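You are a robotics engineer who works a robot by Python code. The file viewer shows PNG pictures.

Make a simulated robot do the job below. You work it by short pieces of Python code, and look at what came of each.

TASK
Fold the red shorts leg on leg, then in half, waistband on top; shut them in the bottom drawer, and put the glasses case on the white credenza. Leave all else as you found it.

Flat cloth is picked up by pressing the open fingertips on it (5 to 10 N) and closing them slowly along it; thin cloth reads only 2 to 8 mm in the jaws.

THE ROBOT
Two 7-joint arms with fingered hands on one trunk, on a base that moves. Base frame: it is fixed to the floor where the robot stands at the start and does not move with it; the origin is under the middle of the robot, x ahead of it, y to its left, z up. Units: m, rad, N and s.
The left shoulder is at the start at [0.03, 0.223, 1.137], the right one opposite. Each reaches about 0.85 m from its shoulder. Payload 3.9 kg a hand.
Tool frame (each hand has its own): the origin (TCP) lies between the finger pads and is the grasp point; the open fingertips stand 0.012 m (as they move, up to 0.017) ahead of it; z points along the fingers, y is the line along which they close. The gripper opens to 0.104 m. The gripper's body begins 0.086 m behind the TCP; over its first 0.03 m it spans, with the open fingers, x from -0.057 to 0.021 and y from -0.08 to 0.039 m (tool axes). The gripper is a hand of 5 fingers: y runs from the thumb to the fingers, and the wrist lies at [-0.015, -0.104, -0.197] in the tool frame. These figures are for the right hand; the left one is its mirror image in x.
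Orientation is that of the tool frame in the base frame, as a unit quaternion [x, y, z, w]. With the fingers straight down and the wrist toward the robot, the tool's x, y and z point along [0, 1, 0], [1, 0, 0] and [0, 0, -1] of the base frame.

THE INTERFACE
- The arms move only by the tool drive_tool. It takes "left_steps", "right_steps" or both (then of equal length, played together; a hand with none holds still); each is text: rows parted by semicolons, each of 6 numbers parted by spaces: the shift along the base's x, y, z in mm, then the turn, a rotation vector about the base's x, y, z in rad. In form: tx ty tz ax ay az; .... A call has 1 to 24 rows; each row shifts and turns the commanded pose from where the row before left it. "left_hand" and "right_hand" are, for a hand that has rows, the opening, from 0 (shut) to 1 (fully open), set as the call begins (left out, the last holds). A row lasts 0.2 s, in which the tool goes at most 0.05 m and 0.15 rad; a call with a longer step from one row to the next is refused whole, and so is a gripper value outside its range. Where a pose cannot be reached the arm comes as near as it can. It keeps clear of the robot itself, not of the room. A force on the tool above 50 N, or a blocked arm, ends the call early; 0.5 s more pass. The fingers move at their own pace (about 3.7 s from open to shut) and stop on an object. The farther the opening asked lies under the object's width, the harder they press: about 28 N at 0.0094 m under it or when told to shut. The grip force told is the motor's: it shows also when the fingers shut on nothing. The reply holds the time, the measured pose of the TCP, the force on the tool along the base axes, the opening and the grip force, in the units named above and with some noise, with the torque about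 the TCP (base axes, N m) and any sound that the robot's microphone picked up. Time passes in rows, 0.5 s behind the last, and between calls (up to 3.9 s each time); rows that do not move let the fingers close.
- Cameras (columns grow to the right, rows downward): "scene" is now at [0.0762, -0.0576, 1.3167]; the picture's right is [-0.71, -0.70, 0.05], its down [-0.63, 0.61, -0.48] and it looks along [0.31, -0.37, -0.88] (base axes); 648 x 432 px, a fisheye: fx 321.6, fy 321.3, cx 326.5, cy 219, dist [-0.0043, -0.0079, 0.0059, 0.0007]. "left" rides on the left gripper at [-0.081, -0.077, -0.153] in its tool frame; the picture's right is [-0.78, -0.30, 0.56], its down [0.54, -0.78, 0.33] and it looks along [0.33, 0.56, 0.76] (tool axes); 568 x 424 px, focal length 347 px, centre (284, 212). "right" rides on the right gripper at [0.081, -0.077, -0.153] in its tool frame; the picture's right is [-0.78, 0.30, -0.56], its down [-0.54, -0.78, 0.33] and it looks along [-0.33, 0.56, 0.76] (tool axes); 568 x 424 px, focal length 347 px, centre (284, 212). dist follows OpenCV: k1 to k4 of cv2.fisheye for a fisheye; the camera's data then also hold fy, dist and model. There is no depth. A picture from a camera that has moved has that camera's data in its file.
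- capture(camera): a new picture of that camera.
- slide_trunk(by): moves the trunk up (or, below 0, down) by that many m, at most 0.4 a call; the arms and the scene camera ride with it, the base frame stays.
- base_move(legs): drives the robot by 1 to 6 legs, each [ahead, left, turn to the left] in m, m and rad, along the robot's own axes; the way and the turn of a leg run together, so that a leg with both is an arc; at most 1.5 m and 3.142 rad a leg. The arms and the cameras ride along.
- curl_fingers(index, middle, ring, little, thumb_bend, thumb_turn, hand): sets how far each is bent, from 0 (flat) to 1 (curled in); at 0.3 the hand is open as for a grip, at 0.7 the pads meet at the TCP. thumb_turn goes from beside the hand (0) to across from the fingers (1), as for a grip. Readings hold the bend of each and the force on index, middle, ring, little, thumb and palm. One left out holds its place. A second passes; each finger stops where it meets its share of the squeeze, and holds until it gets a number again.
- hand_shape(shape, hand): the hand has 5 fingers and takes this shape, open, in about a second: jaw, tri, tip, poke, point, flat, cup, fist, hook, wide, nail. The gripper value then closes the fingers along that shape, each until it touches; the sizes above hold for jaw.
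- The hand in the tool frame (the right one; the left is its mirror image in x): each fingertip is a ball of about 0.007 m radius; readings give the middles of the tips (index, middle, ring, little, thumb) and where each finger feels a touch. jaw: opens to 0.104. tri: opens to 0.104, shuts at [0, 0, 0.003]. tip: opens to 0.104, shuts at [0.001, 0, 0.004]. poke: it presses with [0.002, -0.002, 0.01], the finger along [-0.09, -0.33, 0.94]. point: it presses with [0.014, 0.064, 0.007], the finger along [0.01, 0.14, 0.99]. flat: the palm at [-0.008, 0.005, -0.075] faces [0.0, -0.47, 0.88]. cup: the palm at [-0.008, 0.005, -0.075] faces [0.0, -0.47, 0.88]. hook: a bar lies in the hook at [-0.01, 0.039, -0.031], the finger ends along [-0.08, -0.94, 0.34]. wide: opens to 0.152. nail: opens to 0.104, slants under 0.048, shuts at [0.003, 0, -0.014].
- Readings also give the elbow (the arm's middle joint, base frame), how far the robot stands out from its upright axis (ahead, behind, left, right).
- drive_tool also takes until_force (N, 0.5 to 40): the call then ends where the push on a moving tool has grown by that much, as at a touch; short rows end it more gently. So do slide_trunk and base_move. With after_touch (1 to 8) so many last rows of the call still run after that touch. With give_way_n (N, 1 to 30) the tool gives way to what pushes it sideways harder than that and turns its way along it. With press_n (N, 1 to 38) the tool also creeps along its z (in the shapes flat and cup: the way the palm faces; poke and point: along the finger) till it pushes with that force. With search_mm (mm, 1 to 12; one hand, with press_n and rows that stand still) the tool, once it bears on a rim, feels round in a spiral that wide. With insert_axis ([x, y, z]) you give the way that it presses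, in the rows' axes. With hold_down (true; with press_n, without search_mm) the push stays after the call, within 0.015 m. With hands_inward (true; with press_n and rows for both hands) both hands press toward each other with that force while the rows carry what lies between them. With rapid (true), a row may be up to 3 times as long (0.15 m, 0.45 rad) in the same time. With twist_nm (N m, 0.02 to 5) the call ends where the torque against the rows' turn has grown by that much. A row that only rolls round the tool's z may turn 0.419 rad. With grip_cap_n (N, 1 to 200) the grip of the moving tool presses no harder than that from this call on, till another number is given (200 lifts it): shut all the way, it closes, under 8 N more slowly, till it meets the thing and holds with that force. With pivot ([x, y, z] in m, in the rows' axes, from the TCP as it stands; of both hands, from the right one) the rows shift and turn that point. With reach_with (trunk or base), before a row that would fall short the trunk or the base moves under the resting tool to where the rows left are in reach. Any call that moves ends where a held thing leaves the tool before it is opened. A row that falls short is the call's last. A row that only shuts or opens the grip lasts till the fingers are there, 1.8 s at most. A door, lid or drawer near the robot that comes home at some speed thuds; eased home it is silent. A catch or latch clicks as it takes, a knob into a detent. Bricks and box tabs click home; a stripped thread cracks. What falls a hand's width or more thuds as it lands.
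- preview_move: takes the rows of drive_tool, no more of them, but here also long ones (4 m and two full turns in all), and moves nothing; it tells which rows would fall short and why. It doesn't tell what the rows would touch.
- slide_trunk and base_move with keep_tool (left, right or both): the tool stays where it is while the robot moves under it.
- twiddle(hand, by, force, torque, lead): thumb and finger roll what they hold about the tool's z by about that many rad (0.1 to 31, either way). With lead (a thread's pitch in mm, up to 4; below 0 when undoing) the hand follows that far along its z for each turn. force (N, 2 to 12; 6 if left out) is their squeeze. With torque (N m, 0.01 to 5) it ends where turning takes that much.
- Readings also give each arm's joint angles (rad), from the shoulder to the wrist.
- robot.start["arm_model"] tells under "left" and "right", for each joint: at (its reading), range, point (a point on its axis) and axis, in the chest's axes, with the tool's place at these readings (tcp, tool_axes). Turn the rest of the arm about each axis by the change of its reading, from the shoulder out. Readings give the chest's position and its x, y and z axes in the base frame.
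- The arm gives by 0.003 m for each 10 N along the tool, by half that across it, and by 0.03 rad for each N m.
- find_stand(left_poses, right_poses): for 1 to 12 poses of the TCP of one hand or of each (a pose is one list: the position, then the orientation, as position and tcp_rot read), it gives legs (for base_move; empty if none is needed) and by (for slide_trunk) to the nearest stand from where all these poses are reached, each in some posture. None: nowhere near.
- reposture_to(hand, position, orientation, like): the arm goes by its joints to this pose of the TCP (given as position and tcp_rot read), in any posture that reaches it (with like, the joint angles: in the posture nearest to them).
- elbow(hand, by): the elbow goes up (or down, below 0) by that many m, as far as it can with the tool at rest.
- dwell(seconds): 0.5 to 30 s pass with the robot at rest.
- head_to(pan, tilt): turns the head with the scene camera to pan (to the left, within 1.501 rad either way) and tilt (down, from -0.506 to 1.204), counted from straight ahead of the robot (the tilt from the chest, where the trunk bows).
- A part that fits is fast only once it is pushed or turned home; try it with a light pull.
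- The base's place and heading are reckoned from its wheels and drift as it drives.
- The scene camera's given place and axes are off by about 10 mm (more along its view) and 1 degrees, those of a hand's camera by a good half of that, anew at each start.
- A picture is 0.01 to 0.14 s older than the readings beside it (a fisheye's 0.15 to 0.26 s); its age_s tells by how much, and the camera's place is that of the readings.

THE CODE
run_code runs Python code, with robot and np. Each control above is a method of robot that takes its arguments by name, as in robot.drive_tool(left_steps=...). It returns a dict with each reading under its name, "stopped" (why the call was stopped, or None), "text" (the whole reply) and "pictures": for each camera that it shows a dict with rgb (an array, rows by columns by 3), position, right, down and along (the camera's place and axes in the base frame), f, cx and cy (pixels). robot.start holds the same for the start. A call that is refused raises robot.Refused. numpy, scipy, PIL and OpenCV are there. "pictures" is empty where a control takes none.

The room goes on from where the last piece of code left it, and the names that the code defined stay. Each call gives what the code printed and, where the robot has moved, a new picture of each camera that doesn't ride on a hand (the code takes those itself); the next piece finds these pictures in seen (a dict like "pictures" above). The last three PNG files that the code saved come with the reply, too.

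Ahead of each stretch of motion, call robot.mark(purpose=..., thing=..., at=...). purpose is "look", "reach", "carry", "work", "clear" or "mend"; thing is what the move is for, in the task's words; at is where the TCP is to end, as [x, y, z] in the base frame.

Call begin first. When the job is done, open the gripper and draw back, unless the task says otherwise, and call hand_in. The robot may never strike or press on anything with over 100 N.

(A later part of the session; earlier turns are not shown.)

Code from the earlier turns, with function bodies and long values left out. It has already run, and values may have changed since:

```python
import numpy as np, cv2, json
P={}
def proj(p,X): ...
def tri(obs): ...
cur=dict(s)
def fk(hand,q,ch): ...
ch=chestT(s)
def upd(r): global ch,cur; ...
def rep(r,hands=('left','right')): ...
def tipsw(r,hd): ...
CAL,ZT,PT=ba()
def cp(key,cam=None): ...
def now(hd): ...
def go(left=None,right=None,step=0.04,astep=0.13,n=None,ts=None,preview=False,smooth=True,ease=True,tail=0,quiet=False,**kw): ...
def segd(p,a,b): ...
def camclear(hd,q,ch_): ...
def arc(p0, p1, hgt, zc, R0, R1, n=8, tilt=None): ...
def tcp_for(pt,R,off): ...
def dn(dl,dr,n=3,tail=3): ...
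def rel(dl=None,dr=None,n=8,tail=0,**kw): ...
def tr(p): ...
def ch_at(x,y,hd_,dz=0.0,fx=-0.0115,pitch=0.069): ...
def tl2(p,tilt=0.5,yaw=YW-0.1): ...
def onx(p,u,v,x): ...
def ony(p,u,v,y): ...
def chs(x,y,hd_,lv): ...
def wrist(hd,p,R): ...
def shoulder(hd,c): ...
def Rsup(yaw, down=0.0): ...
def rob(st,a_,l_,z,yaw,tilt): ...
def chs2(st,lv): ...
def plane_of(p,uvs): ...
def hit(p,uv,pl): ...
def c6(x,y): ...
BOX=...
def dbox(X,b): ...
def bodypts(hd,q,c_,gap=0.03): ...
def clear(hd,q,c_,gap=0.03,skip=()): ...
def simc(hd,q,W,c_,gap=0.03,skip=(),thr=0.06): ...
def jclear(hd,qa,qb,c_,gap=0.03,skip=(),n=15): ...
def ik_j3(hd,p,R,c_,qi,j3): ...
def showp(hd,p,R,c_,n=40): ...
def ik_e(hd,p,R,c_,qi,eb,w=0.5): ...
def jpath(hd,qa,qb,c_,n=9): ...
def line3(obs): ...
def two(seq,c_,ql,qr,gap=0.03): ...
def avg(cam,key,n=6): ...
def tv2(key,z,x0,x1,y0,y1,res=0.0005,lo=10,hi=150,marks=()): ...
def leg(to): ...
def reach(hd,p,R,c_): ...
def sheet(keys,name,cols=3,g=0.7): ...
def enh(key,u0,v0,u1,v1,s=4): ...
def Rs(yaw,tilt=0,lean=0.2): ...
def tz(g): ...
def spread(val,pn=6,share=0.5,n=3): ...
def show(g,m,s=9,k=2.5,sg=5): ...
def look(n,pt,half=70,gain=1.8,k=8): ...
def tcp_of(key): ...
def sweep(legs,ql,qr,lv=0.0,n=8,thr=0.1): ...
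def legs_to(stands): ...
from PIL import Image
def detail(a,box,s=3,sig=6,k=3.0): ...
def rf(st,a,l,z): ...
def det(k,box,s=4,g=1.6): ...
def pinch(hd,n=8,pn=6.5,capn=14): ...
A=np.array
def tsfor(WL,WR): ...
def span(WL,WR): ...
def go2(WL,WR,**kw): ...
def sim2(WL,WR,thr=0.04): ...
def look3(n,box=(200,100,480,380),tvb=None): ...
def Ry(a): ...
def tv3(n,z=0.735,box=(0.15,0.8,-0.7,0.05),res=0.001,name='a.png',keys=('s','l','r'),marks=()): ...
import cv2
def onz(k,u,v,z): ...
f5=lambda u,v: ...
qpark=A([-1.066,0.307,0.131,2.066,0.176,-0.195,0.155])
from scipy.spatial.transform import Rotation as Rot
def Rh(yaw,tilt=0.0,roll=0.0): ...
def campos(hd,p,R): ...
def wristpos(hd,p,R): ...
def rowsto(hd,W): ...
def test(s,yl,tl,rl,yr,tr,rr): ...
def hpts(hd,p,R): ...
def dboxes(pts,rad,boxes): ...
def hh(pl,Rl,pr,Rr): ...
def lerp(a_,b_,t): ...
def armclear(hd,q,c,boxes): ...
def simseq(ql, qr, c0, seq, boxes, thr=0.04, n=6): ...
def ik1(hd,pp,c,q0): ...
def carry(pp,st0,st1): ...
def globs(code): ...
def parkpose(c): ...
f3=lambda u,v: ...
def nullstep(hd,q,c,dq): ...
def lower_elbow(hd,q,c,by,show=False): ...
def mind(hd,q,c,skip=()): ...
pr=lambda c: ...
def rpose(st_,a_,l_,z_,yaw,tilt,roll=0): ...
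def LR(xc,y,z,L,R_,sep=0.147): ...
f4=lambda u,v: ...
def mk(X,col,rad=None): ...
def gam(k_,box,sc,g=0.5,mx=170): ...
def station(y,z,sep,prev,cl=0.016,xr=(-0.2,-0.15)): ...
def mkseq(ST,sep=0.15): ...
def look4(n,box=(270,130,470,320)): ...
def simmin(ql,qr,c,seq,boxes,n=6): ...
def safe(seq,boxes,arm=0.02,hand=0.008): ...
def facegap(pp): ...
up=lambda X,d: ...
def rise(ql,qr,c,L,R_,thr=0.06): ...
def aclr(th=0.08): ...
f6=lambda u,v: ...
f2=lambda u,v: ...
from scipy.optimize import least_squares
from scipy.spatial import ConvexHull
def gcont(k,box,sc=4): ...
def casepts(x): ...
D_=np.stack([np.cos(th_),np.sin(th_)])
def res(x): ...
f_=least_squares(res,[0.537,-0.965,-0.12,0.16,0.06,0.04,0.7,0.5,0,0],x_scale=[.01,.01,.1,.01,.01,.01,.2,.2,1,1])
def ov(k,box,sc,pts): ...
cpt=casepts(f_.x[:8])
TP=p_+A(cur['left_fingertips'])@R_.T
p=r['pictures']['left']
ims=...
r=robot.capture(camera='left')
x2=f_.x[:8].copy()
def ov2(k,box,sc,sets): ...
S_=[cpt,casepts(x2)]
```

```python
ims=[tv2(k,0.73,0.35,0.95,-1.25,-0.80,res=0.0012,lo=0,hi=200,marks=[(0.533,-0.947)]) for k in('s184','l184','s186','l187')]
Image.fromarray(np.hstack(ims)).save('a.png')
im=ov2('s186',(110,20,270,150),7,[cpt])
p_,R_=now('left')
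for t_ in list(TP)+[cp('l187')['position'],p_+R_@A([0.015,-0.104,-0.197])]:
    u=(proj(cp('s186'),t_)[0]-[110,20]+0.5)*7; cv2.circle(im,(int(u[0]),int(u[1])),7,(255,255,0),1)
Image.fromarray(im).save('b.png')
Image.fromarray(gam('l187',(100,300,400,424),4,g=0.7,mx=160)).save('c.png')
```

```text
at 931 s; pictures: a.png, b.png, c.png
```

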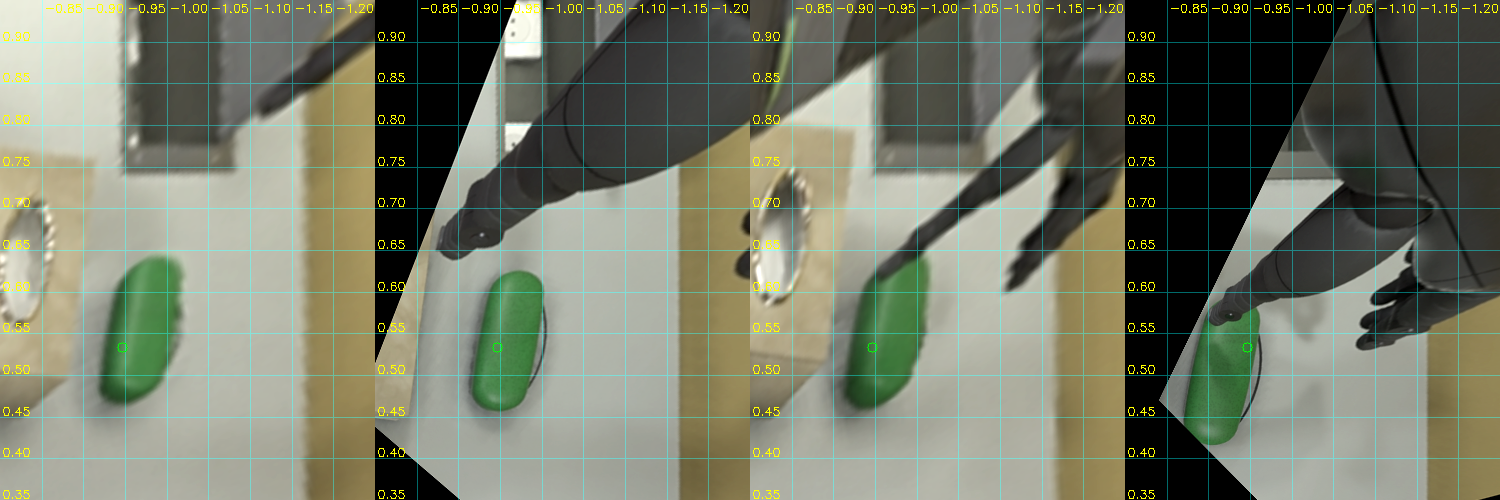

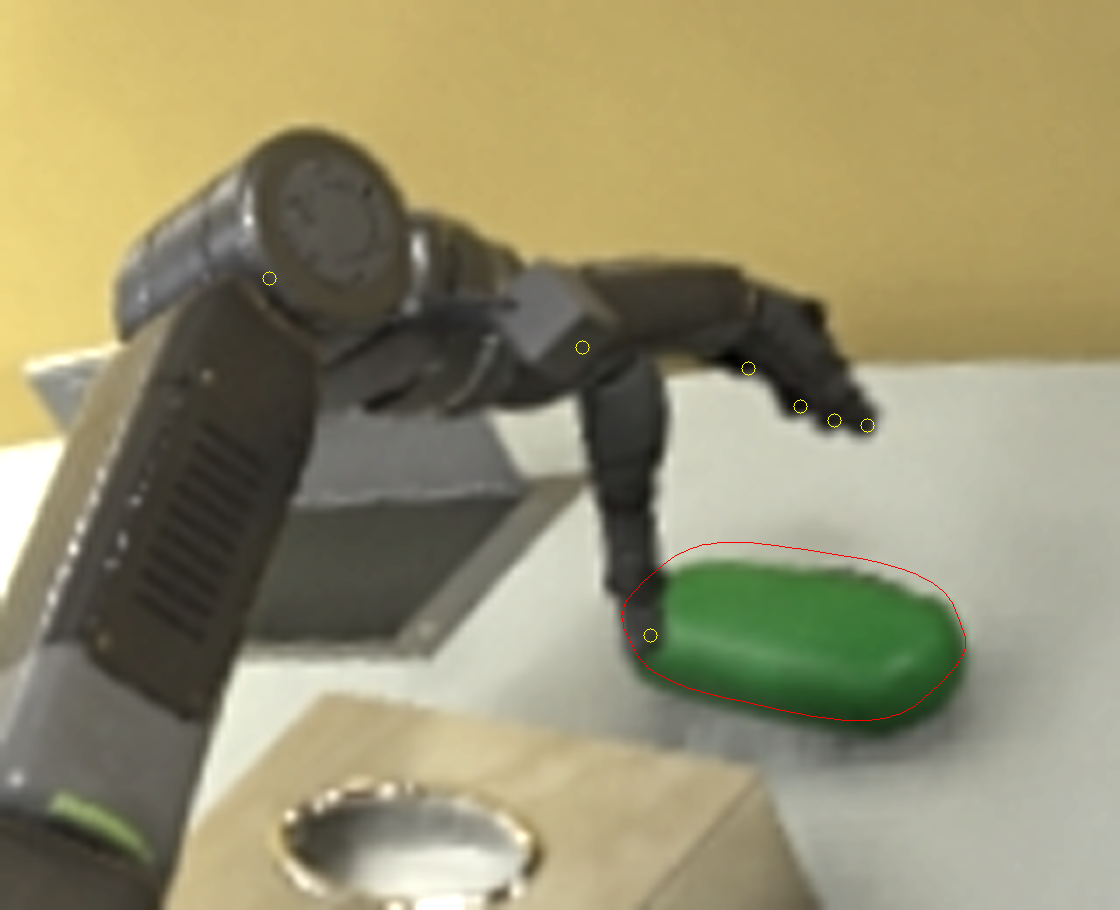

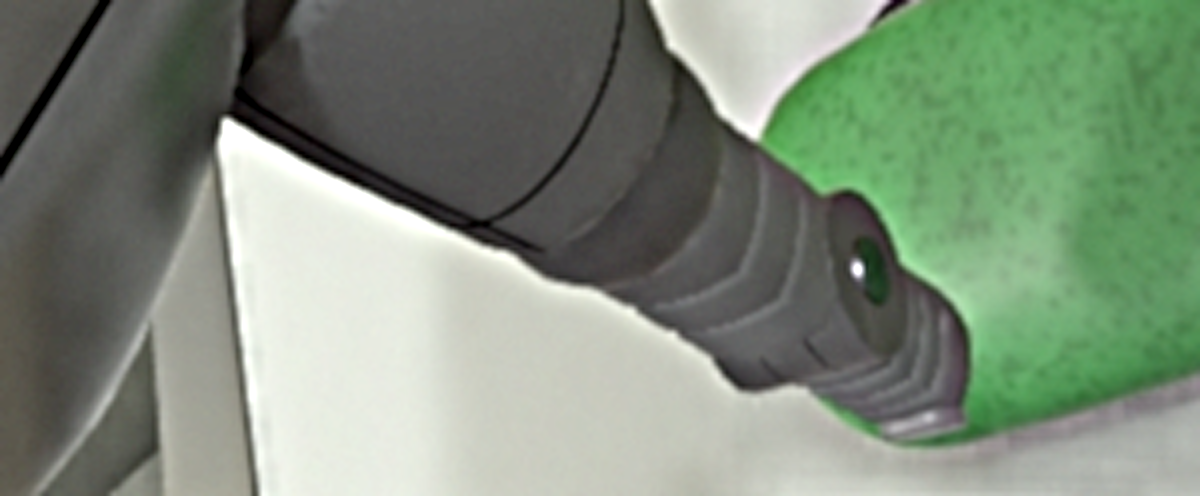

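```python
r=upd(robot.dwell(seconds=1.0)); rep(r,['left'])
avg('scene','s188',12); avg('left','l188',6)
Image.fromarray(ov2('s188',(160,55,290,175),8,S_)).save('a.png')
Image.fromarray(ov2('l188',(0,0,568,424),2,S_)).save('b.png')
```

```text
t 931.6 stopped None {'left_mean force': [0.42, 0.13, -0.31], 'right_mean force': [0.88, 0.53, -0.25], 'stops so far': '3, the hardest at 69 N'}
left p [0.5265, -0.9468, 0.8018] q [0.995, -0.083, 0.025, 0.053] F [0.3, 0.1, -0.3] gap 0.1038 grip 0.1 ff [0.0, 0.0, 0.0, 0.1, 0.0, 0.0]
     j [1.23, 1.122, -0.393, 0.867, 1.234, -1.148, -0.487] elbow [0.452, -0.545, 0.919]
base [-0.0064, -0.2214, -1.783] chest [-0.0123, -0.269, 0.9975] trunk [-0.122, 0.27] out [0.67, 0.44, 0.73, 0.28]
at 932 s; pictures: scene, a.png, b.png
```

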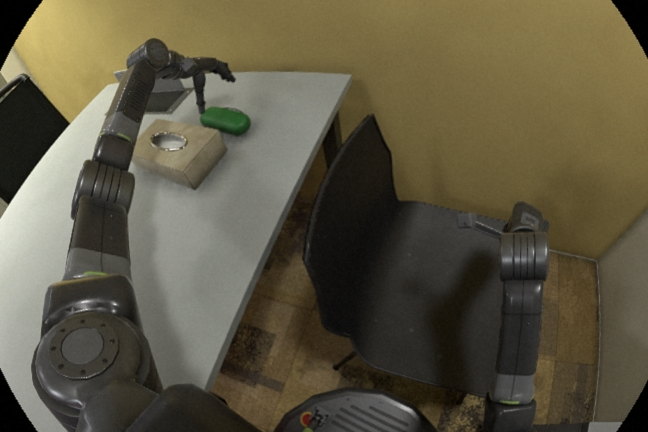

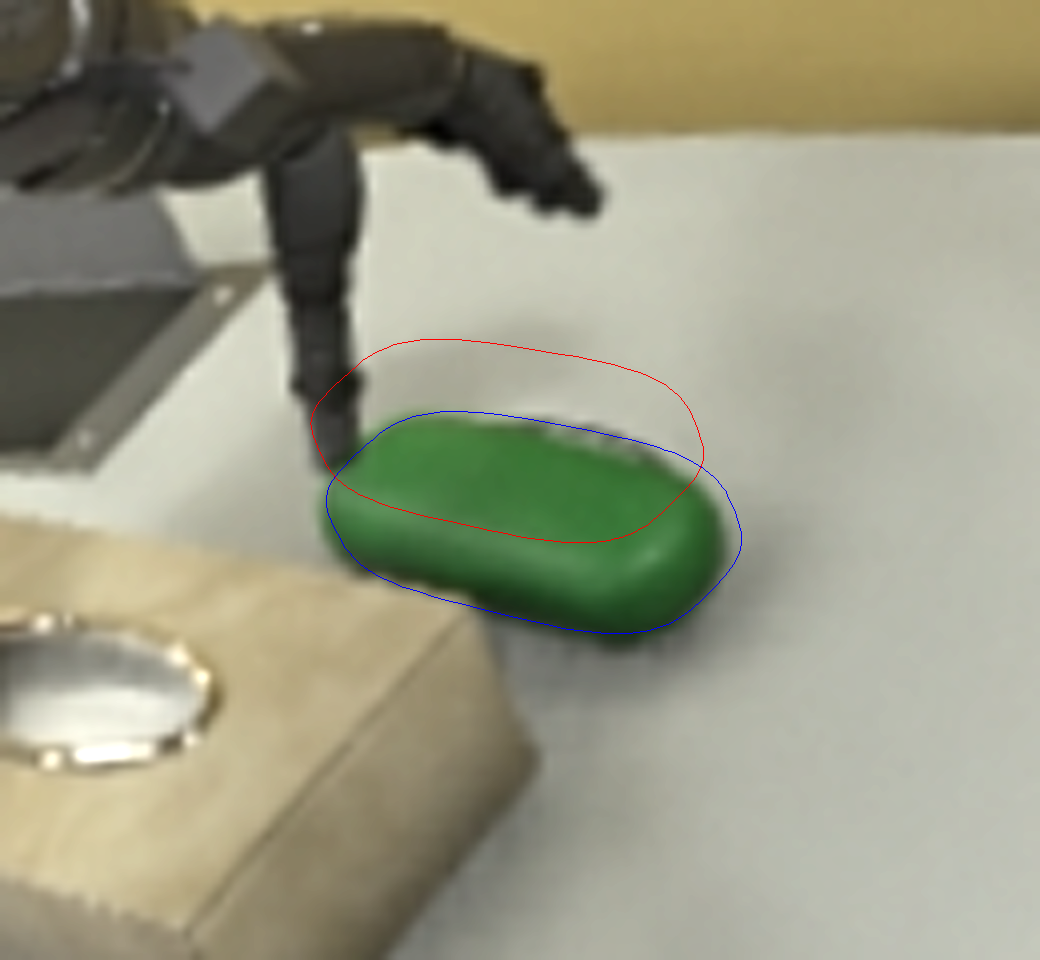

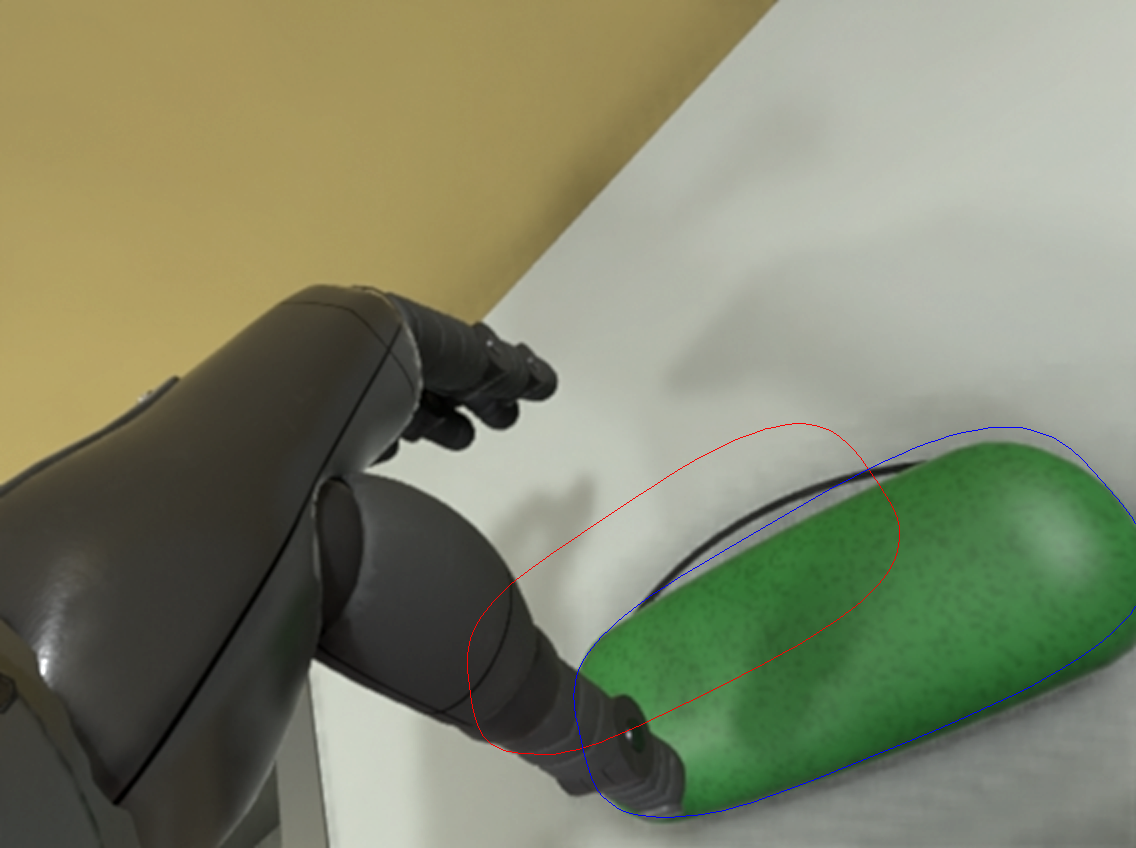

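```python
cl=gcont('l188',(280,210,568,424),2); cs_=gcont('s188',(190,95,265,145))
# keep only free outline directions
def res2(x):
    xx=np.r_[x[:3],f_.x[3:8]]; xx[4]=x[5]; xx[3]=x[6]; o=[]
    pp=proj(cp('l188'),casepts(xx)); dl=(pp@D_).max(0)-(cl@D_).max(0); keep=D_[0]<0.75
    o.append(dl[keep]/2)
    pp=proj(cp('s188'),casepts(xx))+x[3:5]; o.append((pp@D_).max(0)-(cs_@D_).max(0)); o.append(x[3:5]*0.5)
    return np.concatenate(o)
g_=least_squares(res2,[0.497,-0.906,-0.2,0,0,0.06,0.155],x_scale=[.01,.01,.1,1,1,.01,.01]); print(g_.x.round(4),np.std(g_.fun))
print('box corner',onz('s188',160+478/8-.44,55+597/8-.44,.79).round(3),onz('s188',160+538/8-.44,55+765/8-.44,.73).round(3),'edge',onz('s188',160+2/8,55+515/8-.44,.79).round(3))
Image.fromarray(tv2('l188',0.751,0.40,0.62,-1.0,-0.82,res=0.00025,lo=0,hi=170,marks=[tuple(g_.x[:2])])).save('a.png')
```

```text
[ 0.4953 -0.9057 -0.2085 -1.2547  0.0176  0.0623  0.1482] 1.3097711856454124
box corner [ 0.448 -0.831  0.79 ] [ 0.449 -0.825  0.73 ] edge [ 0.669 -0.857  0.79 ]
at 932 s; pictures: a.png
```

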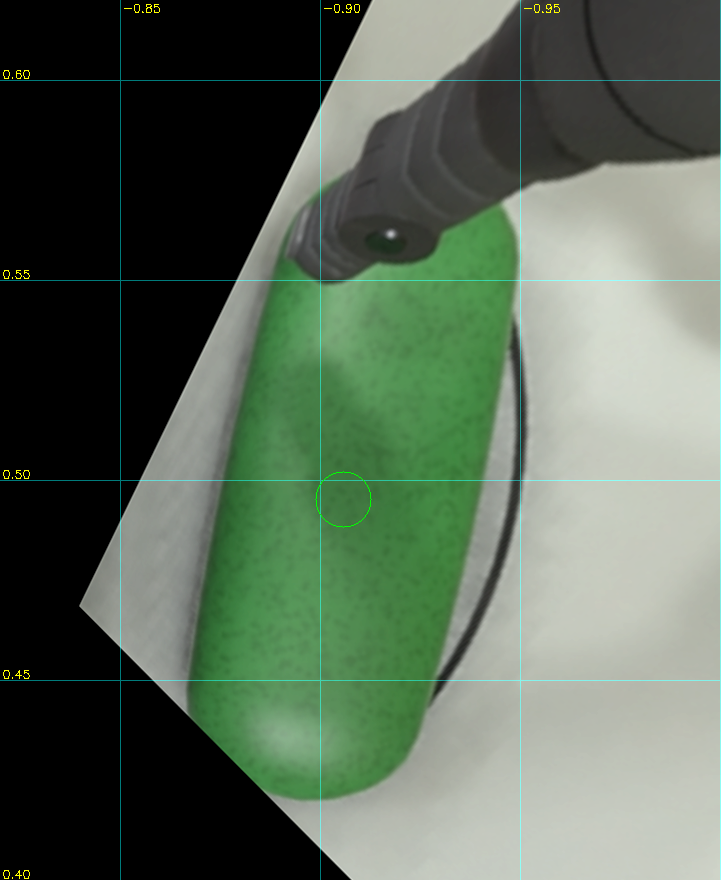

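```python
TG=(A([0.489,-0.9075,0.749]),Rh(-1.783,0.02,0.04))
Rn=now('right')
simseq(A(cur['left_joint angles']),A(cur['right_joint angles']),ch,[(None,up(TG,0.052),Rn),(None,TG,Rn)],BOX,0.05)
robot.mark(purpose='reach',thing='glasses case',at=[0.489,-0.9075,0.749])
r=go(left=[up(TG,0.052)],step=0.013,left_hand=0.81)
avg('left','l189',4)
x3=np.r_[g_.x[:3],f_.x[3:8]]
cl=gcont('l189',(150,150,568,424),2); pp=proj(cp('l189'),casepts(x3)); dd=(pp@D_).max(0)-(cl@D_).max(0); print(dd.round(0))
Image.fromarray(ov2('l189',(0,0,568,424),2,[casepts(x3)])).save('a.png')
print(tipsw(r,'left').round(3))
```

```text
l [ 0.489 -0.908  0.801] [ 1.05  1.23 -0.38  1.15  1.31 -1.21 -0.3 ] mrg 0.79 err 0.000 elb [ 0.48 -0.51  0.92]
   r [-0.185 -0.805  0.643] [ 0.58 -0.13 -0.41  1.7  -0.43 -1.26  0.52] mrg 0.27 err 0.000 elb [-0.21 -0.39  0.69]
      hh 0.476 {'lh:tissue': 0.035}
   l [ 0.489 -0.908  0.749] [ 0.92  1.22 -0.37  1.14  1.34 -1.09 -0.32] mrg 0.92 err 0.000 elb [ 0.48 -0.51  0.9 ]
   r [-0.185 -0.805  0.643] [ 0.58 -0.13 -0.41  1.7  -0.43 -1.26  0.52] mrg 0.27 err 0.000 elb [-0.21 -0.39  0.69]
      hh 0.461 {'lh:tissue': -0.001, 'lh:table': 0.009}
t 933.2 stopped None {"left joints allow a turn about the tool's z of": [0.698, -2.269], 'stops so far': '3, the hardest at 69 N'}
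left p [0.4887, -0.907, 0.8011] q [0.994, -0.105, 0.02, 0.014] F [0.6, -0.1, -0.4] gap 0.0859 grip 0.1 ff [0.0, 0.0, 0.1, 0.0, 0.0, 0.1]
     j [1.042, 1.232, -0.363, 1.15, 1.307, -1.21, -0.311] elbow [0.474, -0.51, 0.919]
base [-0.0064, -0.2214, -1.783] chest [-0.0124, -0.2687, 0.9975] trunk [-0.122, 0.27] out [0.66, 0.44, 0.69, 0.28]
[ 6.  5.  4.  2.  1.  0.  3.  4. 12. 23. 35. 45. 50. 51. 50. 46. 41. 32. 26. 20. 14.  9.  4.  1.  1.  2.  2.  4.  5.  6.  6.  5.  4.  4.  5.  6.]
[[ 0.474 -0.954  0.799]
 [ 0.489 -0.957  0.799]
 [ 0.504 -0.962  0.803]
 [ 0.52  -0.966  0.821]
 [ 0.499 -0.858  0.797]]
at 933 s; pictures: scene, a.png
```

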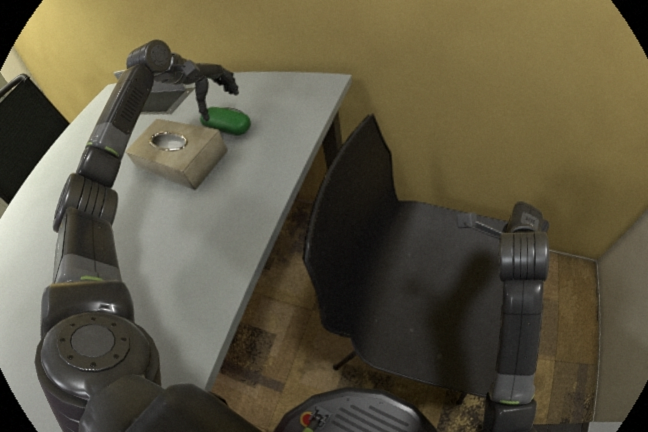

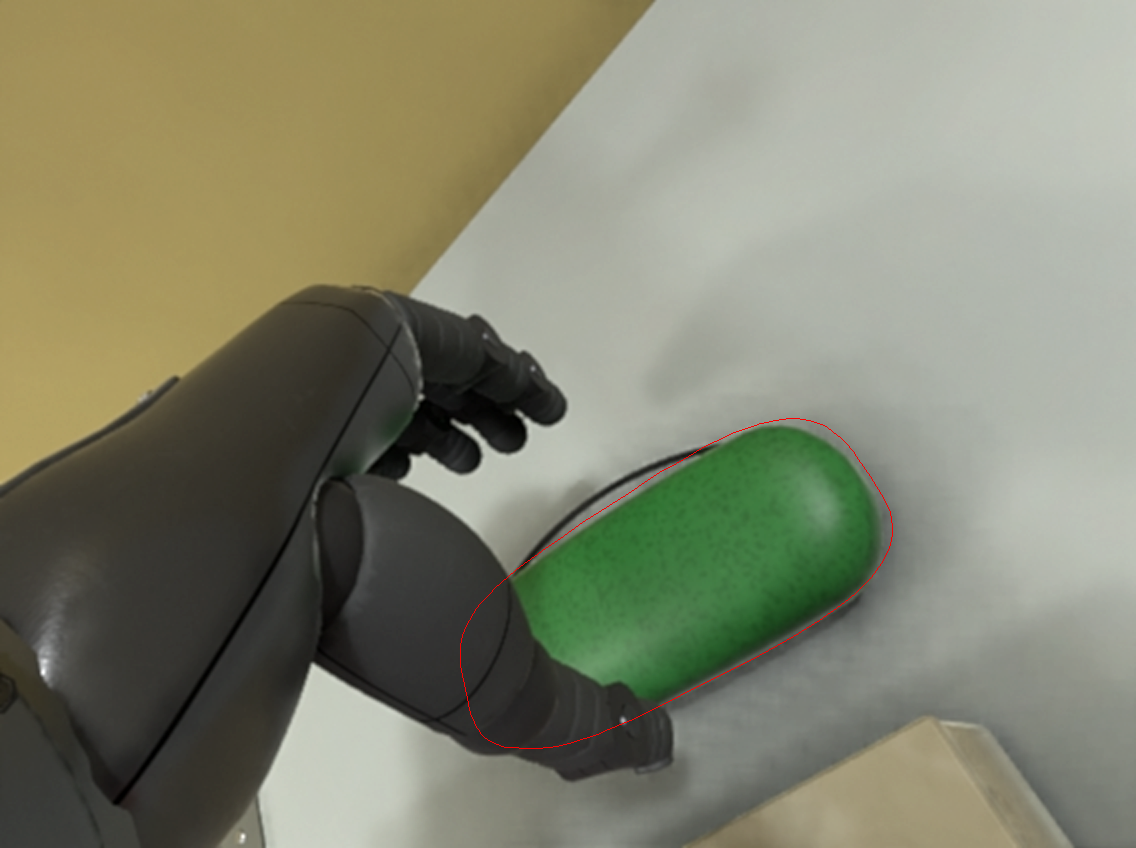

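```python
print(onz('l189',930/2,717/2,0.79).round(3),onz('l189',690/2,846/2,0.79).round(3))
r=rel(dl=[0,0,-52],n=8,until_force=4)
if not r['stopped']:
    r=upd(robot.drive_tool(left_steps='; '.join(['0 0 0 0 0 0']*3),left_hand=0.3,grip_cap_n=16)); rep(r,['left'])
    print(r['left_fingertips'],r.get('left_touch'))
    avg('left','l190',4); Image.fromarray(ov2('l190',(0,0,568,424),2,[casepts(x3)])).save('a.png')
```

```text
[ 0.445 -0.827  0.79 ] [ 0.505 -0.835  0.79 ]
t 935.6 stopped None {"left joints allow a turn about the tool's z of": [0.698, -2.269], 'stops so far': '3, the hardest at 69 N'}
left p [0.4888, -0.9069, 0.7484] q [0.994, -0.105, 0.02, 0.013] F [0.4, -0.1, -0.1] gap 0.0859 grip 0.0 ff [0.0, 0.0, 0.0, 0.0, 0.1, 0.0]
     j [0.908, 1.216, -0.347, 1.138, 1.335, -1.089, -0.332] elbow [0.474, -0.503, 0.904]
base [-0.0064, -0.2214, -1.783] chest [-0.0123, -0.2688, 0.9974] trunk [-0.122, 0.27] out [0.66, 0.44, 0.69, 0.28]
t 937.2 stopped None {'left_mean force': [0.49, -0.1, -0.14], 'left_touch': [[-0.0058, 0.0293, 0.0033], [0.0108, 0.0282, 0.004], [0.0266, 0.0271, 0.0004], [0.0421, 0.0252, -0.0099], [-0.0005, -0.0321, 0.0032]], 'right_mean force': [0.89, 0.57, -0.19], "left joints allow a turn about the tool's z of": [0.698, -2.269], 'stops so far': '3, the hardest at 69 N'}
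left p [0.4888, -0.9068, 0.7486] q [0.994, -0.105, 0.02, 0.013] F [0.6, -0.2, -0.2] gap 0.053 grip 16.2 ff [8.3, 5.3, 1.5, 0.6, 15.6, 0.0]
     j [0.908, 1.216, -0.347, 1.138, 1.335, -1.089, -0.332] elbow [0.474, -0.502, 0.904]
base [-0.0064, -0.2214, -1.783] chest [-0.0122, -0.2689, 0.9974] trunk [-0.122, 0.27] out [0.66, 0.44, 0.69, 0.28]
[[-0.0054, 0.0333, 0.0036], [0.0112, 0.033, 0.0045], [0.027, 0.0317, -0.0001], [0.0439, 0.0299, -0.0123], [-0.0012, -0.0363, 0.0028]] [[-0.0058, 0.0293, 0.0033], [0.0108, 0.0282, 0.004], [0.0266, 0.0271, 0.0004], [0.0421, 0.0252, -0.0099], [-0.0005, -0.0321, 0.0032]]
at 937 s; pictures: scene, a.png
```

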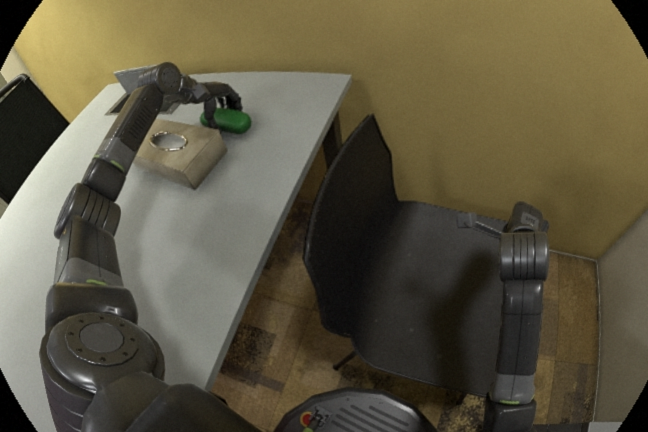

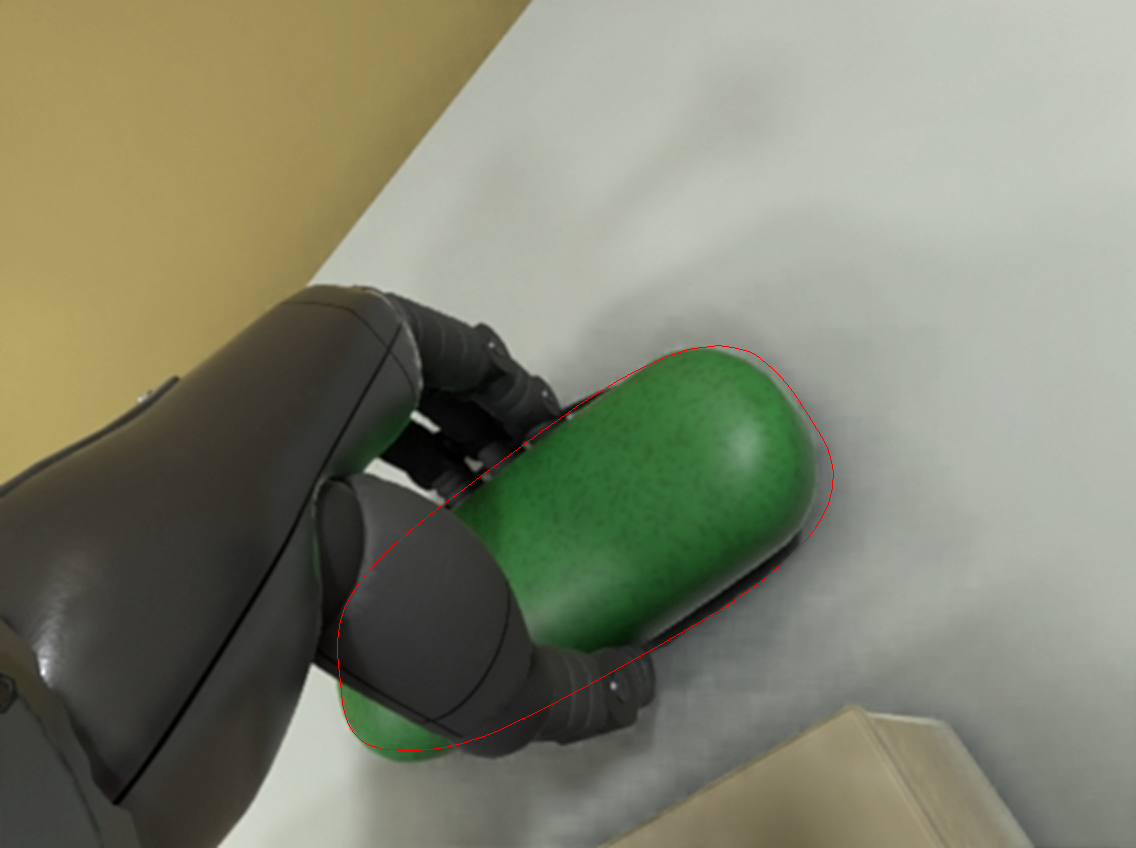

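```python
st=tuple(cur['robot x, y, heading']); Ln=now('left'); Rn=now('right')
CY=rpose(st,0.50,0.12,0.86,-0.3,0.12); print(CY[0])
W=[up(Ln,0.05),(Ln[0]+[-0.02,0.01,0.11],Ln[1]),(A([0.33,-0.85,0.90]),Rh(-1.9,0.08,0.02)),(CY[0]+[0,0,0.04],CY[1])]
simseq(A(cur['left_joint angles']),A(cur['right_joint angles']),ch,[(None,w,Rn) for w in W],BOX,0.08)
# pictures that show the floor behind the planned stand
for k in P:
    if P[k].get('model')=='fisheye':
        u=proj(cp(k),[[0.25,0.95,0.0],[0.25,0.95,0.5]])
        if (u[:,0]>20).all() and (u[:,0]<628).all() and (u[:,1]>0).all() and (u[:,1]<432).all(): print(k,u.round(0).tolist())
```

```text
[ 0.0056 -0.7355  0.86  ]
   l [ 0.489 -0.907  0.799] [ 1.03  1.23 -0.36  1.16  1.3  -1.21 -0.3 ] mrg 0.80 err 0.000 elb [ 0.48 -0.51  0.92]
   r [-0.184 -0.805  0.643] [ 0.58 -0.13 -0.42  1.7  -0.43 -1.26  0.52] mrg 0.27 err 0.000 elb [-0.21 -0.39  0.69]
      hh 0.462 {'lh:table': 0.017, 'lh:tissue': 0.005}
   l [ 0.469 -0.897  0.859] [ 1.15  1.25 -0.36  1.26  1.27 -1.35 -0.21] mrg 0.65 err 0.000 elb [ 0.48 -0.52  0.93]
   r [-0.184 -0.805  0.643] [ 0.58 -0.13 -0.42  1.7  -0.43 -1.26  0.52] mrg 0.27 err 0.000 elb [-0.21 -0.39  0.69]
      hh 0.474 {'lh:table': 0.069, 'lh:tissue': 0.039}
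   l [ 0.33 -0.85  0.9 ] [ 1.09  1.3  -0.33  1.74  1.32 -1.4   0.15] mrg 0.61 err 0.000 elb [ 0.49 -0.5   0.93]
   r [-0.184 -0.805  0.643] [ 0.58 -0.13 -0.42  1.7  -0.43 -1.26  0.52] mrg 0.27 err 0.000 elb [-0.21 -0.39  0.69]
      hh 0.393 {}
   l [ 0.006 -0.735  0.9  ] [ 1.44  0.62 -0.74  2.22  0.94 -1.82  0.86] mrg 0.18 err 0.000 elb [ 0.32 -0.65  0.9 ]
   r [-0.184 -0.805  0.643] [ 0.58 -0.13 -0.42  1.7  -0.43 -1.26  0.52] mrg 0.27 err 0.000 elb [-0.21 -0.39  0.69]
      hh 0.108 {'la:back': 0.08}
b [[369.0, 393.0], [372.0, 324.0]]
c [[379.0, 210.0], [387.0, 137.0]]
s18 [[129.0, 266.0], [57.0, 241.0]]
at 937 s; pictures: none, as the robot has not moved
```

```python
def floorview(k,sc=2):
    im=np.ascontiguousarray(gam(k,(0,0,648,432),sc,g=0.7,mx=200))
    for x_ in np.arange(-0.4,0.61,0.2):
        for y_ in np.arange(0.2,1.41,0.2):
            u=(proj(cp(k),[x_,y_,0])[0]+0.5)*sc
            cv2.circle(im,(int(u[0]),int(u[1])),3,(255,0,0),-1); cv2.putText(im,'%.1f,%.1f'%(x_,y_),(int(u[0])+3,int(u[1])-3),0,0.35,(0,255,255),1)
    return im
Image.fromarray(floorview('c')).save('a.png'); Image.fromarray(floorview('b')).save('b.png')
```

```text
at 937 s; pictures: a.png, b.png
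```

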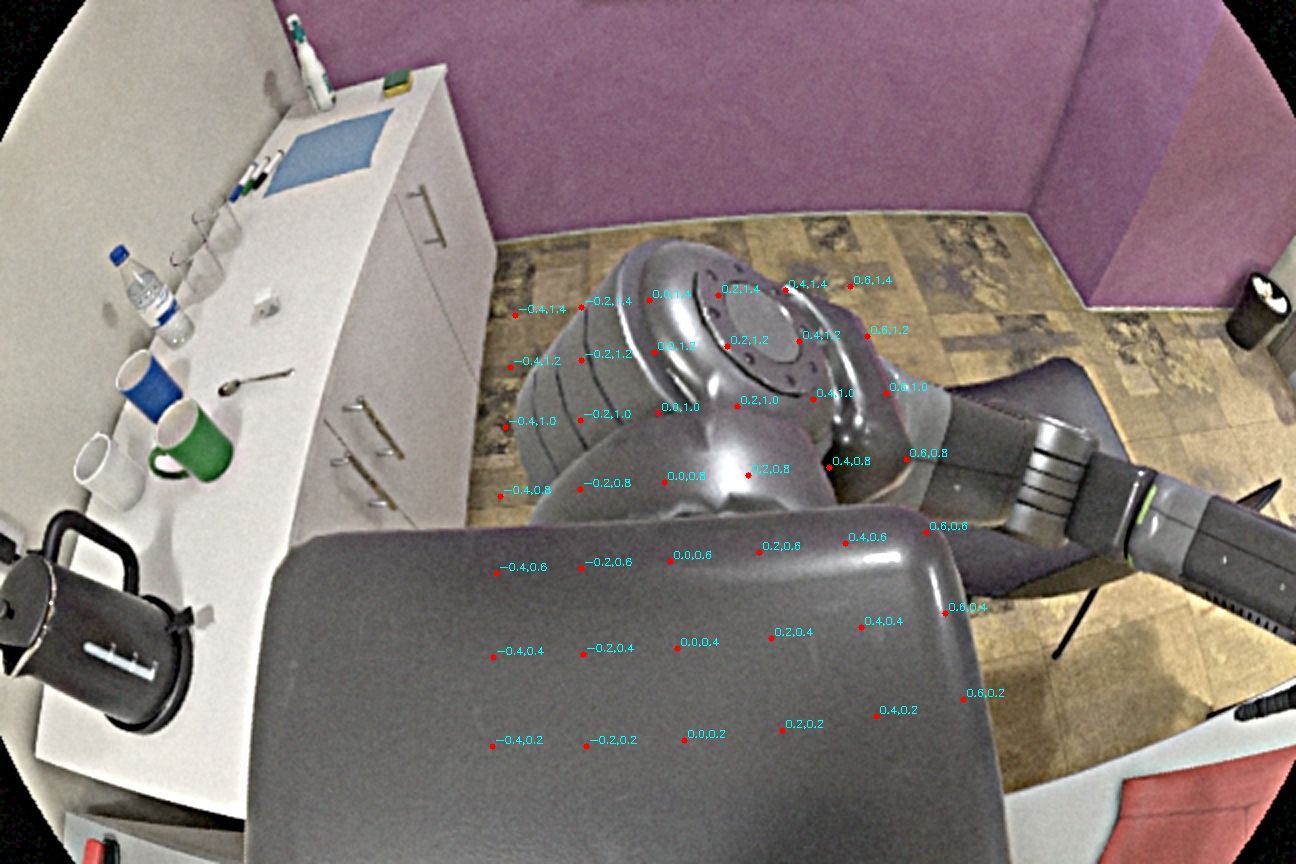

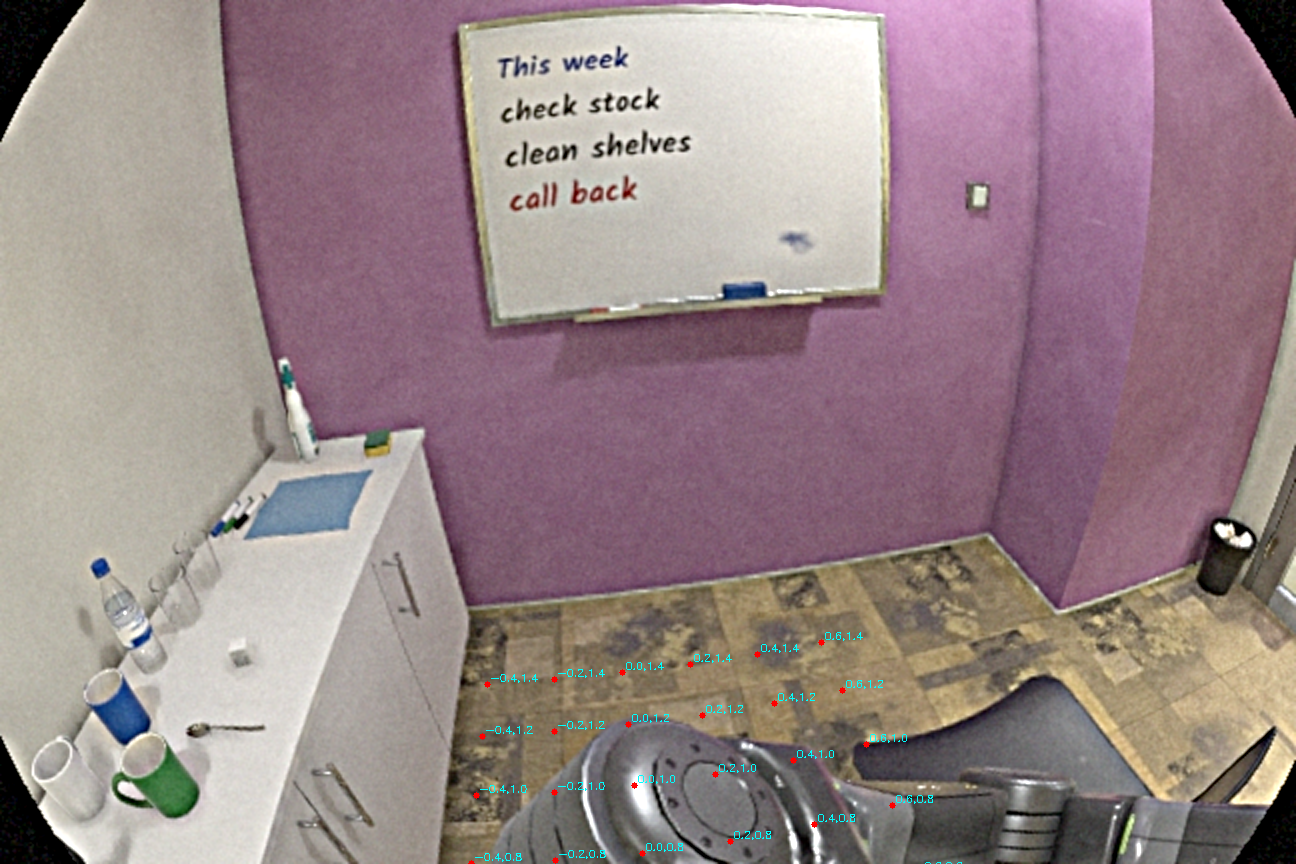

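```python
BOX['chL']=((0.38,0.2,0.0),(0.88,0.70,0.48)); BOX['chand']=((-0.45,0.50,0.40),(-0.40,0.70,0.65)); BOX['cred']=((-0.9,0.027,0),(-0.44,1.7,0.72))
CY=rpose(st,0.53,0.15,0.89,-0.3,0.15); print(CY[0])
W=[up(Ln,0.055),(Ln[0]+[-0.02,0.005,0.115],Ln[1]),(A([0.30,-0.85,0.90]),Rh(-1.9,0.08,0.02)),CY]
ql,qr,c=simseq(A(cur['left_joint angles']),A(cur['right_joint angles']),ch,[(None,w,Rn) for w in W],BOX,0.06)
LV=-0.13
def along(stands,ql,qr,lv,n=4,thr=0.08):
    for a_,b_ in zip(stands[:-1],stands[1:]):
        for i in range(1,n+1):
            s_=tuple(A(a_)+(A(b_)-A(a_))*i/n); c=chs2(s_,lv)
            print(np.round(s_,2),'rear',np.round([s_[0]-0.45*np.cos(s_[2]),s_[1]-0.45*np.sin(s_[2])],2),'L',fk('left',ql,c)[0].round(2),{k:v for k,v in clear('left',ql,c,0.06).items() if v[0]<thr},'R',fk('right',qr,c)[0].round(2),{k:v for k,v in clear('right',qr,c).items() if v[0]<thr})
B_=(0.04,0.45,-1.79); D_st=(-0.06,0.60,-2.5)
along([st,(-0.025,-0.02,-1.79),B_],ql,qr,LV)
c=chs2(B_,LV); print('park')
for t_ in np.linspace(0,1,9):
    q=qr+(A(qpark)-qr)*t_; print(fk('right',q,c)[0].round(2),{k:v for k,v in clear('right',q,c).items() if v[0]<0.12})
along([B_,D_st],ql,A(qpark),LV)
c=chs2(D_st,LV); Rp=fk('right',A(qpark),c)[:2]
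PL=(A([-0.525,0.405,0.7386]),Rh(-3.1,0.02,0.04))
simseq(ql,A(qpark),c,[(None,(A([-0.44,0.30,0.87]),Rh(-3.0,0.08,0.03)),Rp),(None,up(PL,0.06),Rp),(None,PL,Rp)],BOX,0.08);
```

```text
[ 0.0286 -0.7711  0.89  ]
   l [ 0.489 -0.907  0.804] [ 1.05  1.23 -0.36  1.16  1.3  -1.22 -0.3 ] mrg 0.79 err 0.000 elb [ 0.48 -0.51  0.92]
   r [-0.184 -0.805  0.643] [ 0.58 -0.13 -0.42  1.7  -0.43 -1.26  0.52] mrg 0.27 err 0.000 elb [-0.21 -0.39  0.69]
      hh 0.462 {'lh:table': 0.017, 'lh:tissue': 0.006}
   l [ 0.469 -0.902  0.864] [ 1.2   1.23 -0.37  1.23  1.24 -1.37 -0.22] mrg 0.63 err 0.000 elb [ 0.48 -0.52  0.93]
   r [-0.184 -0.805  0.643] [ 0.58 -0.13 -0.42  1.7  -0.43 -1.26  0.52] mrg 0.27 err 0.000 elb [-0.21 -0.39  0.69]
      hh 0.476 {'lh:tissue': 0.043}
   l [ 0.3  -0.85  0.9 ] [ 1.14  1.23 -0.36  1.79  1.25 -1.44  0.22] mrg 0.56 err 0.000 elb [ 0.48 -0.52  0.93]
   r [-0.184 -0.805  0.643] [ 0.58 -0.13 -0.42  1.7  -0.43 -1.26  0.52] mrg 0.27 err 0.000 elb [-0.21 -0.39  0.69]
      hh 0.370 {}
   l [ 0.029 -0.771  0.89 ] [ 1.37  0.69 -0.69  2.16  0.91 -1.7   0.74] mrg 0.30 err 0.000 elb [ 0.34 -0.63  0.88]
   r [-0.184 -0.805  0.643] [ 0.58 -0.13 -0.42  1.7  -0.43 -1.26  0.52] mrg 0.27 err 0.000 elb [-0.21 -0.39  0.69]
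      hh 0.123 {}
[-0.01 -0.17 -1.78] rear [0.08 0.27] L [ 0.03 -0.69  0.93] {} R [-0.19 -0.73  0.68] {}
[-0.02 -0.12 -1.79] rear [0.08 0.32] L [ 0.02 -0.64  0.93] {} R [-0.19 -0.68  0.68] {}
[-0.02 -0.07 -1.79] rear [0.08 0.37] L [ 0.02 -0.59  0.93] {} R [-0.2  -0.63  0.68] {}
[-0.02 -0.02 -1.79] rear [0.07 0.42] L [ 0.01 -0.54  0.93] {} R [-0.2  -0.58  0.68] {}
[-0.01  0.1  -1.79] rear [0.09 0.54] L [ 0.03 -0.43  0.93] {} R [-0.19 -0.46  0.68] {}
[ 0.01  0.22 -1.79] rear [0.11 0.65] L [ 0.04 -0.31  0.93] {} R [-0.17 -0.35  0.68] {}
[ 0.02  0.33 -1.79] rear [0.12 0.77] L [ 0.06 -0.19  0.93] {} R [-0.16 -0.23  0.68] {}
[ 0.04  0.45 -1.79] rear [0.14 0.89] L [ 0.07 -0.07  0.93] {'backL': (0.058, 'upper')} R [-0.14 -0.11  0.68] {}
park
[-0.14 -0.11  0.68] {}
[-0.16 -0.06  0.6 ] {}
[-0.17  0.01  0.53] {}
[-0.19  0.09  0.48] {}
[-0.21  0.17  0.45] {}
[-0.22  0.25  0.44] {}
[-0.24  0.33  0.44] {}
[-0.25  0.4   0.45] {'chand': (0.111, 'hand')}
[-0.27  0.46  0.48] {'cred': (0.111, 'hand'), 'chand': (0.082, 'hand')}
[ 0.02  0.49 -1.97] rear [0.19 0.9 ] L [-0.04 -0.03  0.93] {} R [-0.29  0.55  0.48] {'chand': (0.052, 'hand')}
[-0.01  0.52 -2.14] rear [0.23 0.9 ] L [-0.16  0.02  0.93] {} R [-0.29  0.64  0.48] {'chand': (0.041, 'hand')}
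[-0.04  0.56 -2.32] rear [0.27 0.89] L [-0.27  0.09  0.93] {} R [-0.29  0.73  0.48] {'chand': (0.048, 'hand')}
[-0.06  0.6  -2.5 ] rear [0.3  0.87] L [-0.37  0.18  0.93] {} R [-0.28  0.81  0.48] {}
   l [-0.44  0.3   0.87] [ 1.38  0.37 -0.93  2.05  0.78 -1.7   0.76] mrg 0.31 err 0.000 elb [-0.14  0.13  0.89]
   r [-0.285  0.811  0.48 ] [-1.07  0.31  0.13  2.07  0.18 -0.2   0.16] mrg 0.09 err 0.000 elb [-0.06  1.    0.91]
      hh 0.522 {}
   l [-0.525  0.405  0.799] [ 1.36  0.04 -1.15  1.7   0.63 -1.55  0.75] mrg 0.44 err 0.000 elb [-0.21  0.21  0.88]
   r [-0.285  0.811  0.48 ] [-1.07  0.31  0.13  2.07  0.18 -0.2   0.16] mrg 0.09 err 0.000 elb [-0.06  1.    0.91]
      hh 0.447 {'lh:kettle': 0.013, 'lh:mugs': 0.022, 'lh:cred': 0.069}
   l [-0.525  0.405  0.739] [ 1.27  0.07 -1.22  1.67  0.54 -1.44  0.75] mrg 0.47 err 0.000 elb [-0.2   0.21  0.85]
   r [-0.285  0.811  0.48 ] [-1.07  0.31  0.13  2.07  0.18 -0.2   0.16] mrg 0.09 err 0.000 elb [-0.06  1.    0.91]
      hh 0.418 {'lh:cred': 0.009, 'lh:kettle': 0.014, 'lh:mugs': 0.015}
at 937 s; pictures: none, as the robot has not moved
```

```python
robot.mark(purpose='carry',thing='glasses case',at=[float(v) for v in CY[0]])
r=go(left=W,step=0.035,astep=0.1); aclr(); print(r.get('left_touch'))
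print(type(ch),ch)
def chat(s_):
    x,y,th=cur['robot x, y, heading']; Rz=Rot.from_rotvec([0,0,s_[2]-th]).as_matrix()
    return (Rz@(ch[0]-A([x,y,0]))+A([s_[0],s_[1],0]),Rz@ch[1])
def along(stands,ql,qr,n=4,thr=0.08):
    for a_,b_ in zip(stands[:-1],stands[1:]):
        for i in range(1,n+1):
            s_=tuple(A(a_)+(A(b_)-A(a_))*i/n); c=chat(s_)
            print(np.round(s_,2),'L',fk('left',ql,c)[0].round(2),{k:v for k,v in clear('left',ql,c,0.06).items() if v[0]<thr},'R',fk('right',qr,c)[0].round(2),{k:v for k,v in clear('right',qr,c).items() if v[0]<thr})
ql=A(cur['left_joint angles']); qr=A(cur['right_joint angles'])
B_=(0.02,0.43,-1.79)
along([st,(-0.025,-0.02,-1.79),B_],ql,qr)
c=chat(B_); print('park')
for t_ in np.linspace(0,1,9):
    q=qr+(A(qpark)-qr)*t_; print(fk('right',q,c)[0].round(2),{k:v for k,v in clear('right',q,c).items() if v[0]<0.12})
along([B_,D_st],ql,A(qpark))
avg('left','l191',3); Image.fromarray(gam('l191',(0,0,568,424),1,g=0.8)).save('a.png')
```

```text
t 943.7 stopped None {'left_touch': [[-0.006, 0.0282, 0.0047], [0.0108, 0.0286, 0.0044], [0.0269, 0.0267, -0.0001], [0.0425, 0.0254, -0.0098], [-0.0001, -0.0322, 0.0033]], "left joints allow a turn about the tool's z of": [3.665, -2.618], 'stops so far': '3, the hardest at 69 N'}
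left p [0.0283, -0.7711, 0.8907] q [0.964, -0.253, -0.022, 0.072] F [0.4, -0.1, -1.2] gap 0.0521 grip 15.7 ff [8.0, 5.2, 1.5, 0.7, 15.6, 0.0]
     j [1.361, 0.712, -0.684, 2.164, 0.923, -1.686, 0.737] elbow [0.345, -0.626, 0.887]
base [-0.0064, -0.2214, -1.783] chest [-0.0138, -0.2686, 0.9981] trunk [-0.122, 0.27] out [0.66, 0.44, 0.51, 0.28]
{'left': {}, 'right': {}}
[[-0.006, 0.0282, 0.0047], [0.0108, 0.0286, 0.0044], [0.0269, 0.0267, -0.0001], [0.0425, 0.0254, -0.0098], [-0.0001, -0.0322, 0.0033]]
<class 'tuple'> (array([-0.0138, -0.2686,  0.9981]), array([[-0.2072,  0.9768, -0.0538],
       [-0.944 , -0.214 , -0.251 ],
       [-0.2567, -0.0012,  0.9665]]))
[-0.01 -0.17 -1.78] L [ 0.03 -0.72  0.89] {'back': (0.075, 'hand')} R [-0.19 -0.75  0.64] {}
[-0.02 -0.12 -1.79] L [ 0.02 -0.67  0.89] {'back': (0.077, 'hand')} R [-0.19 -0.7   0.64] {}
[-0.02 -0.07 -1.79] L [ 0.01 -0.62  0.89] {} R [-0.2  -0.65  0.64] {}
[-0.02 -0.02 -1.79] L [ 0.01 -0.57  0.89] {} R [-0.2  -0.6   0.64] {}
[-0.01  0.09 -1.79] L [ 0.02 -0.46  0.89] {} R [-0.19 -0.49  0.64] {}
[-0.    0.2  -1.79] L [ 0.03 -0.35  0.89] {} R [-0.18 -0.38  0.64] {}
[ 0.01  0.32 -1.79] L [ 0.04 -0.23  0.89] {} R [-0.17 -0.27  0.64] {}
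[ 0.02  0.43 -1.79] L [ 0.05 -0.12  0.89] {'backL': (0.052, 'upper')} R [-0.16 -0.15  0.64] {}
park
[-0.16 -0.15  0.64] {}
[-0.18 -0.1   0.56] {}
[-0.19 -0.03  0.5 ] {}
[-0.21  0.05  0.45] {}
[-0.23  0.13  0.42] {}
[-0.24  0.22  0.41] {}
[-0.26  0.3   0.41] {'cred': (0.116, 'hand'), 'chand': (0.114, 'fore')}
[-0.28  0.37  0.43] {'cred': (0.102, 'hand'), 'chand': (0.093, 'fore')}
[-0.29  0.43  0.46] {'cred': (0.089, 'hand'), 'chand': (0.076, 'hand')}
[ 0.    0.47 -1.97] L [-0.06 -0.07  0.89] {} R [-0.3   0.53  0.46] {'cred': (0.072, 'hand'), 'chand': (0.032, 'hand')}
[-0.02  0.52 -2.14] L [-0.18 -0.01  0.89] {} R [-0.31  0.62  0.46] {'cred': (0.064, 'hand'), 'chand': (0.024, 'hand')}
[-0.04  0.56 -2.32] L [-0.29  0.07  0.89] {} R [-0.31  0.71  0.46] {'cred': (0.066, 'hand'), 'chand': (0.028, 'hand')}
[-0.06  0.6  -2.5 ] L [-0.39  0.16  0.89] {} R [-0.3   0.8   0.46] {'cred': (0.078, 'hand')}
at 944 s; pictures: scene, a.png
```

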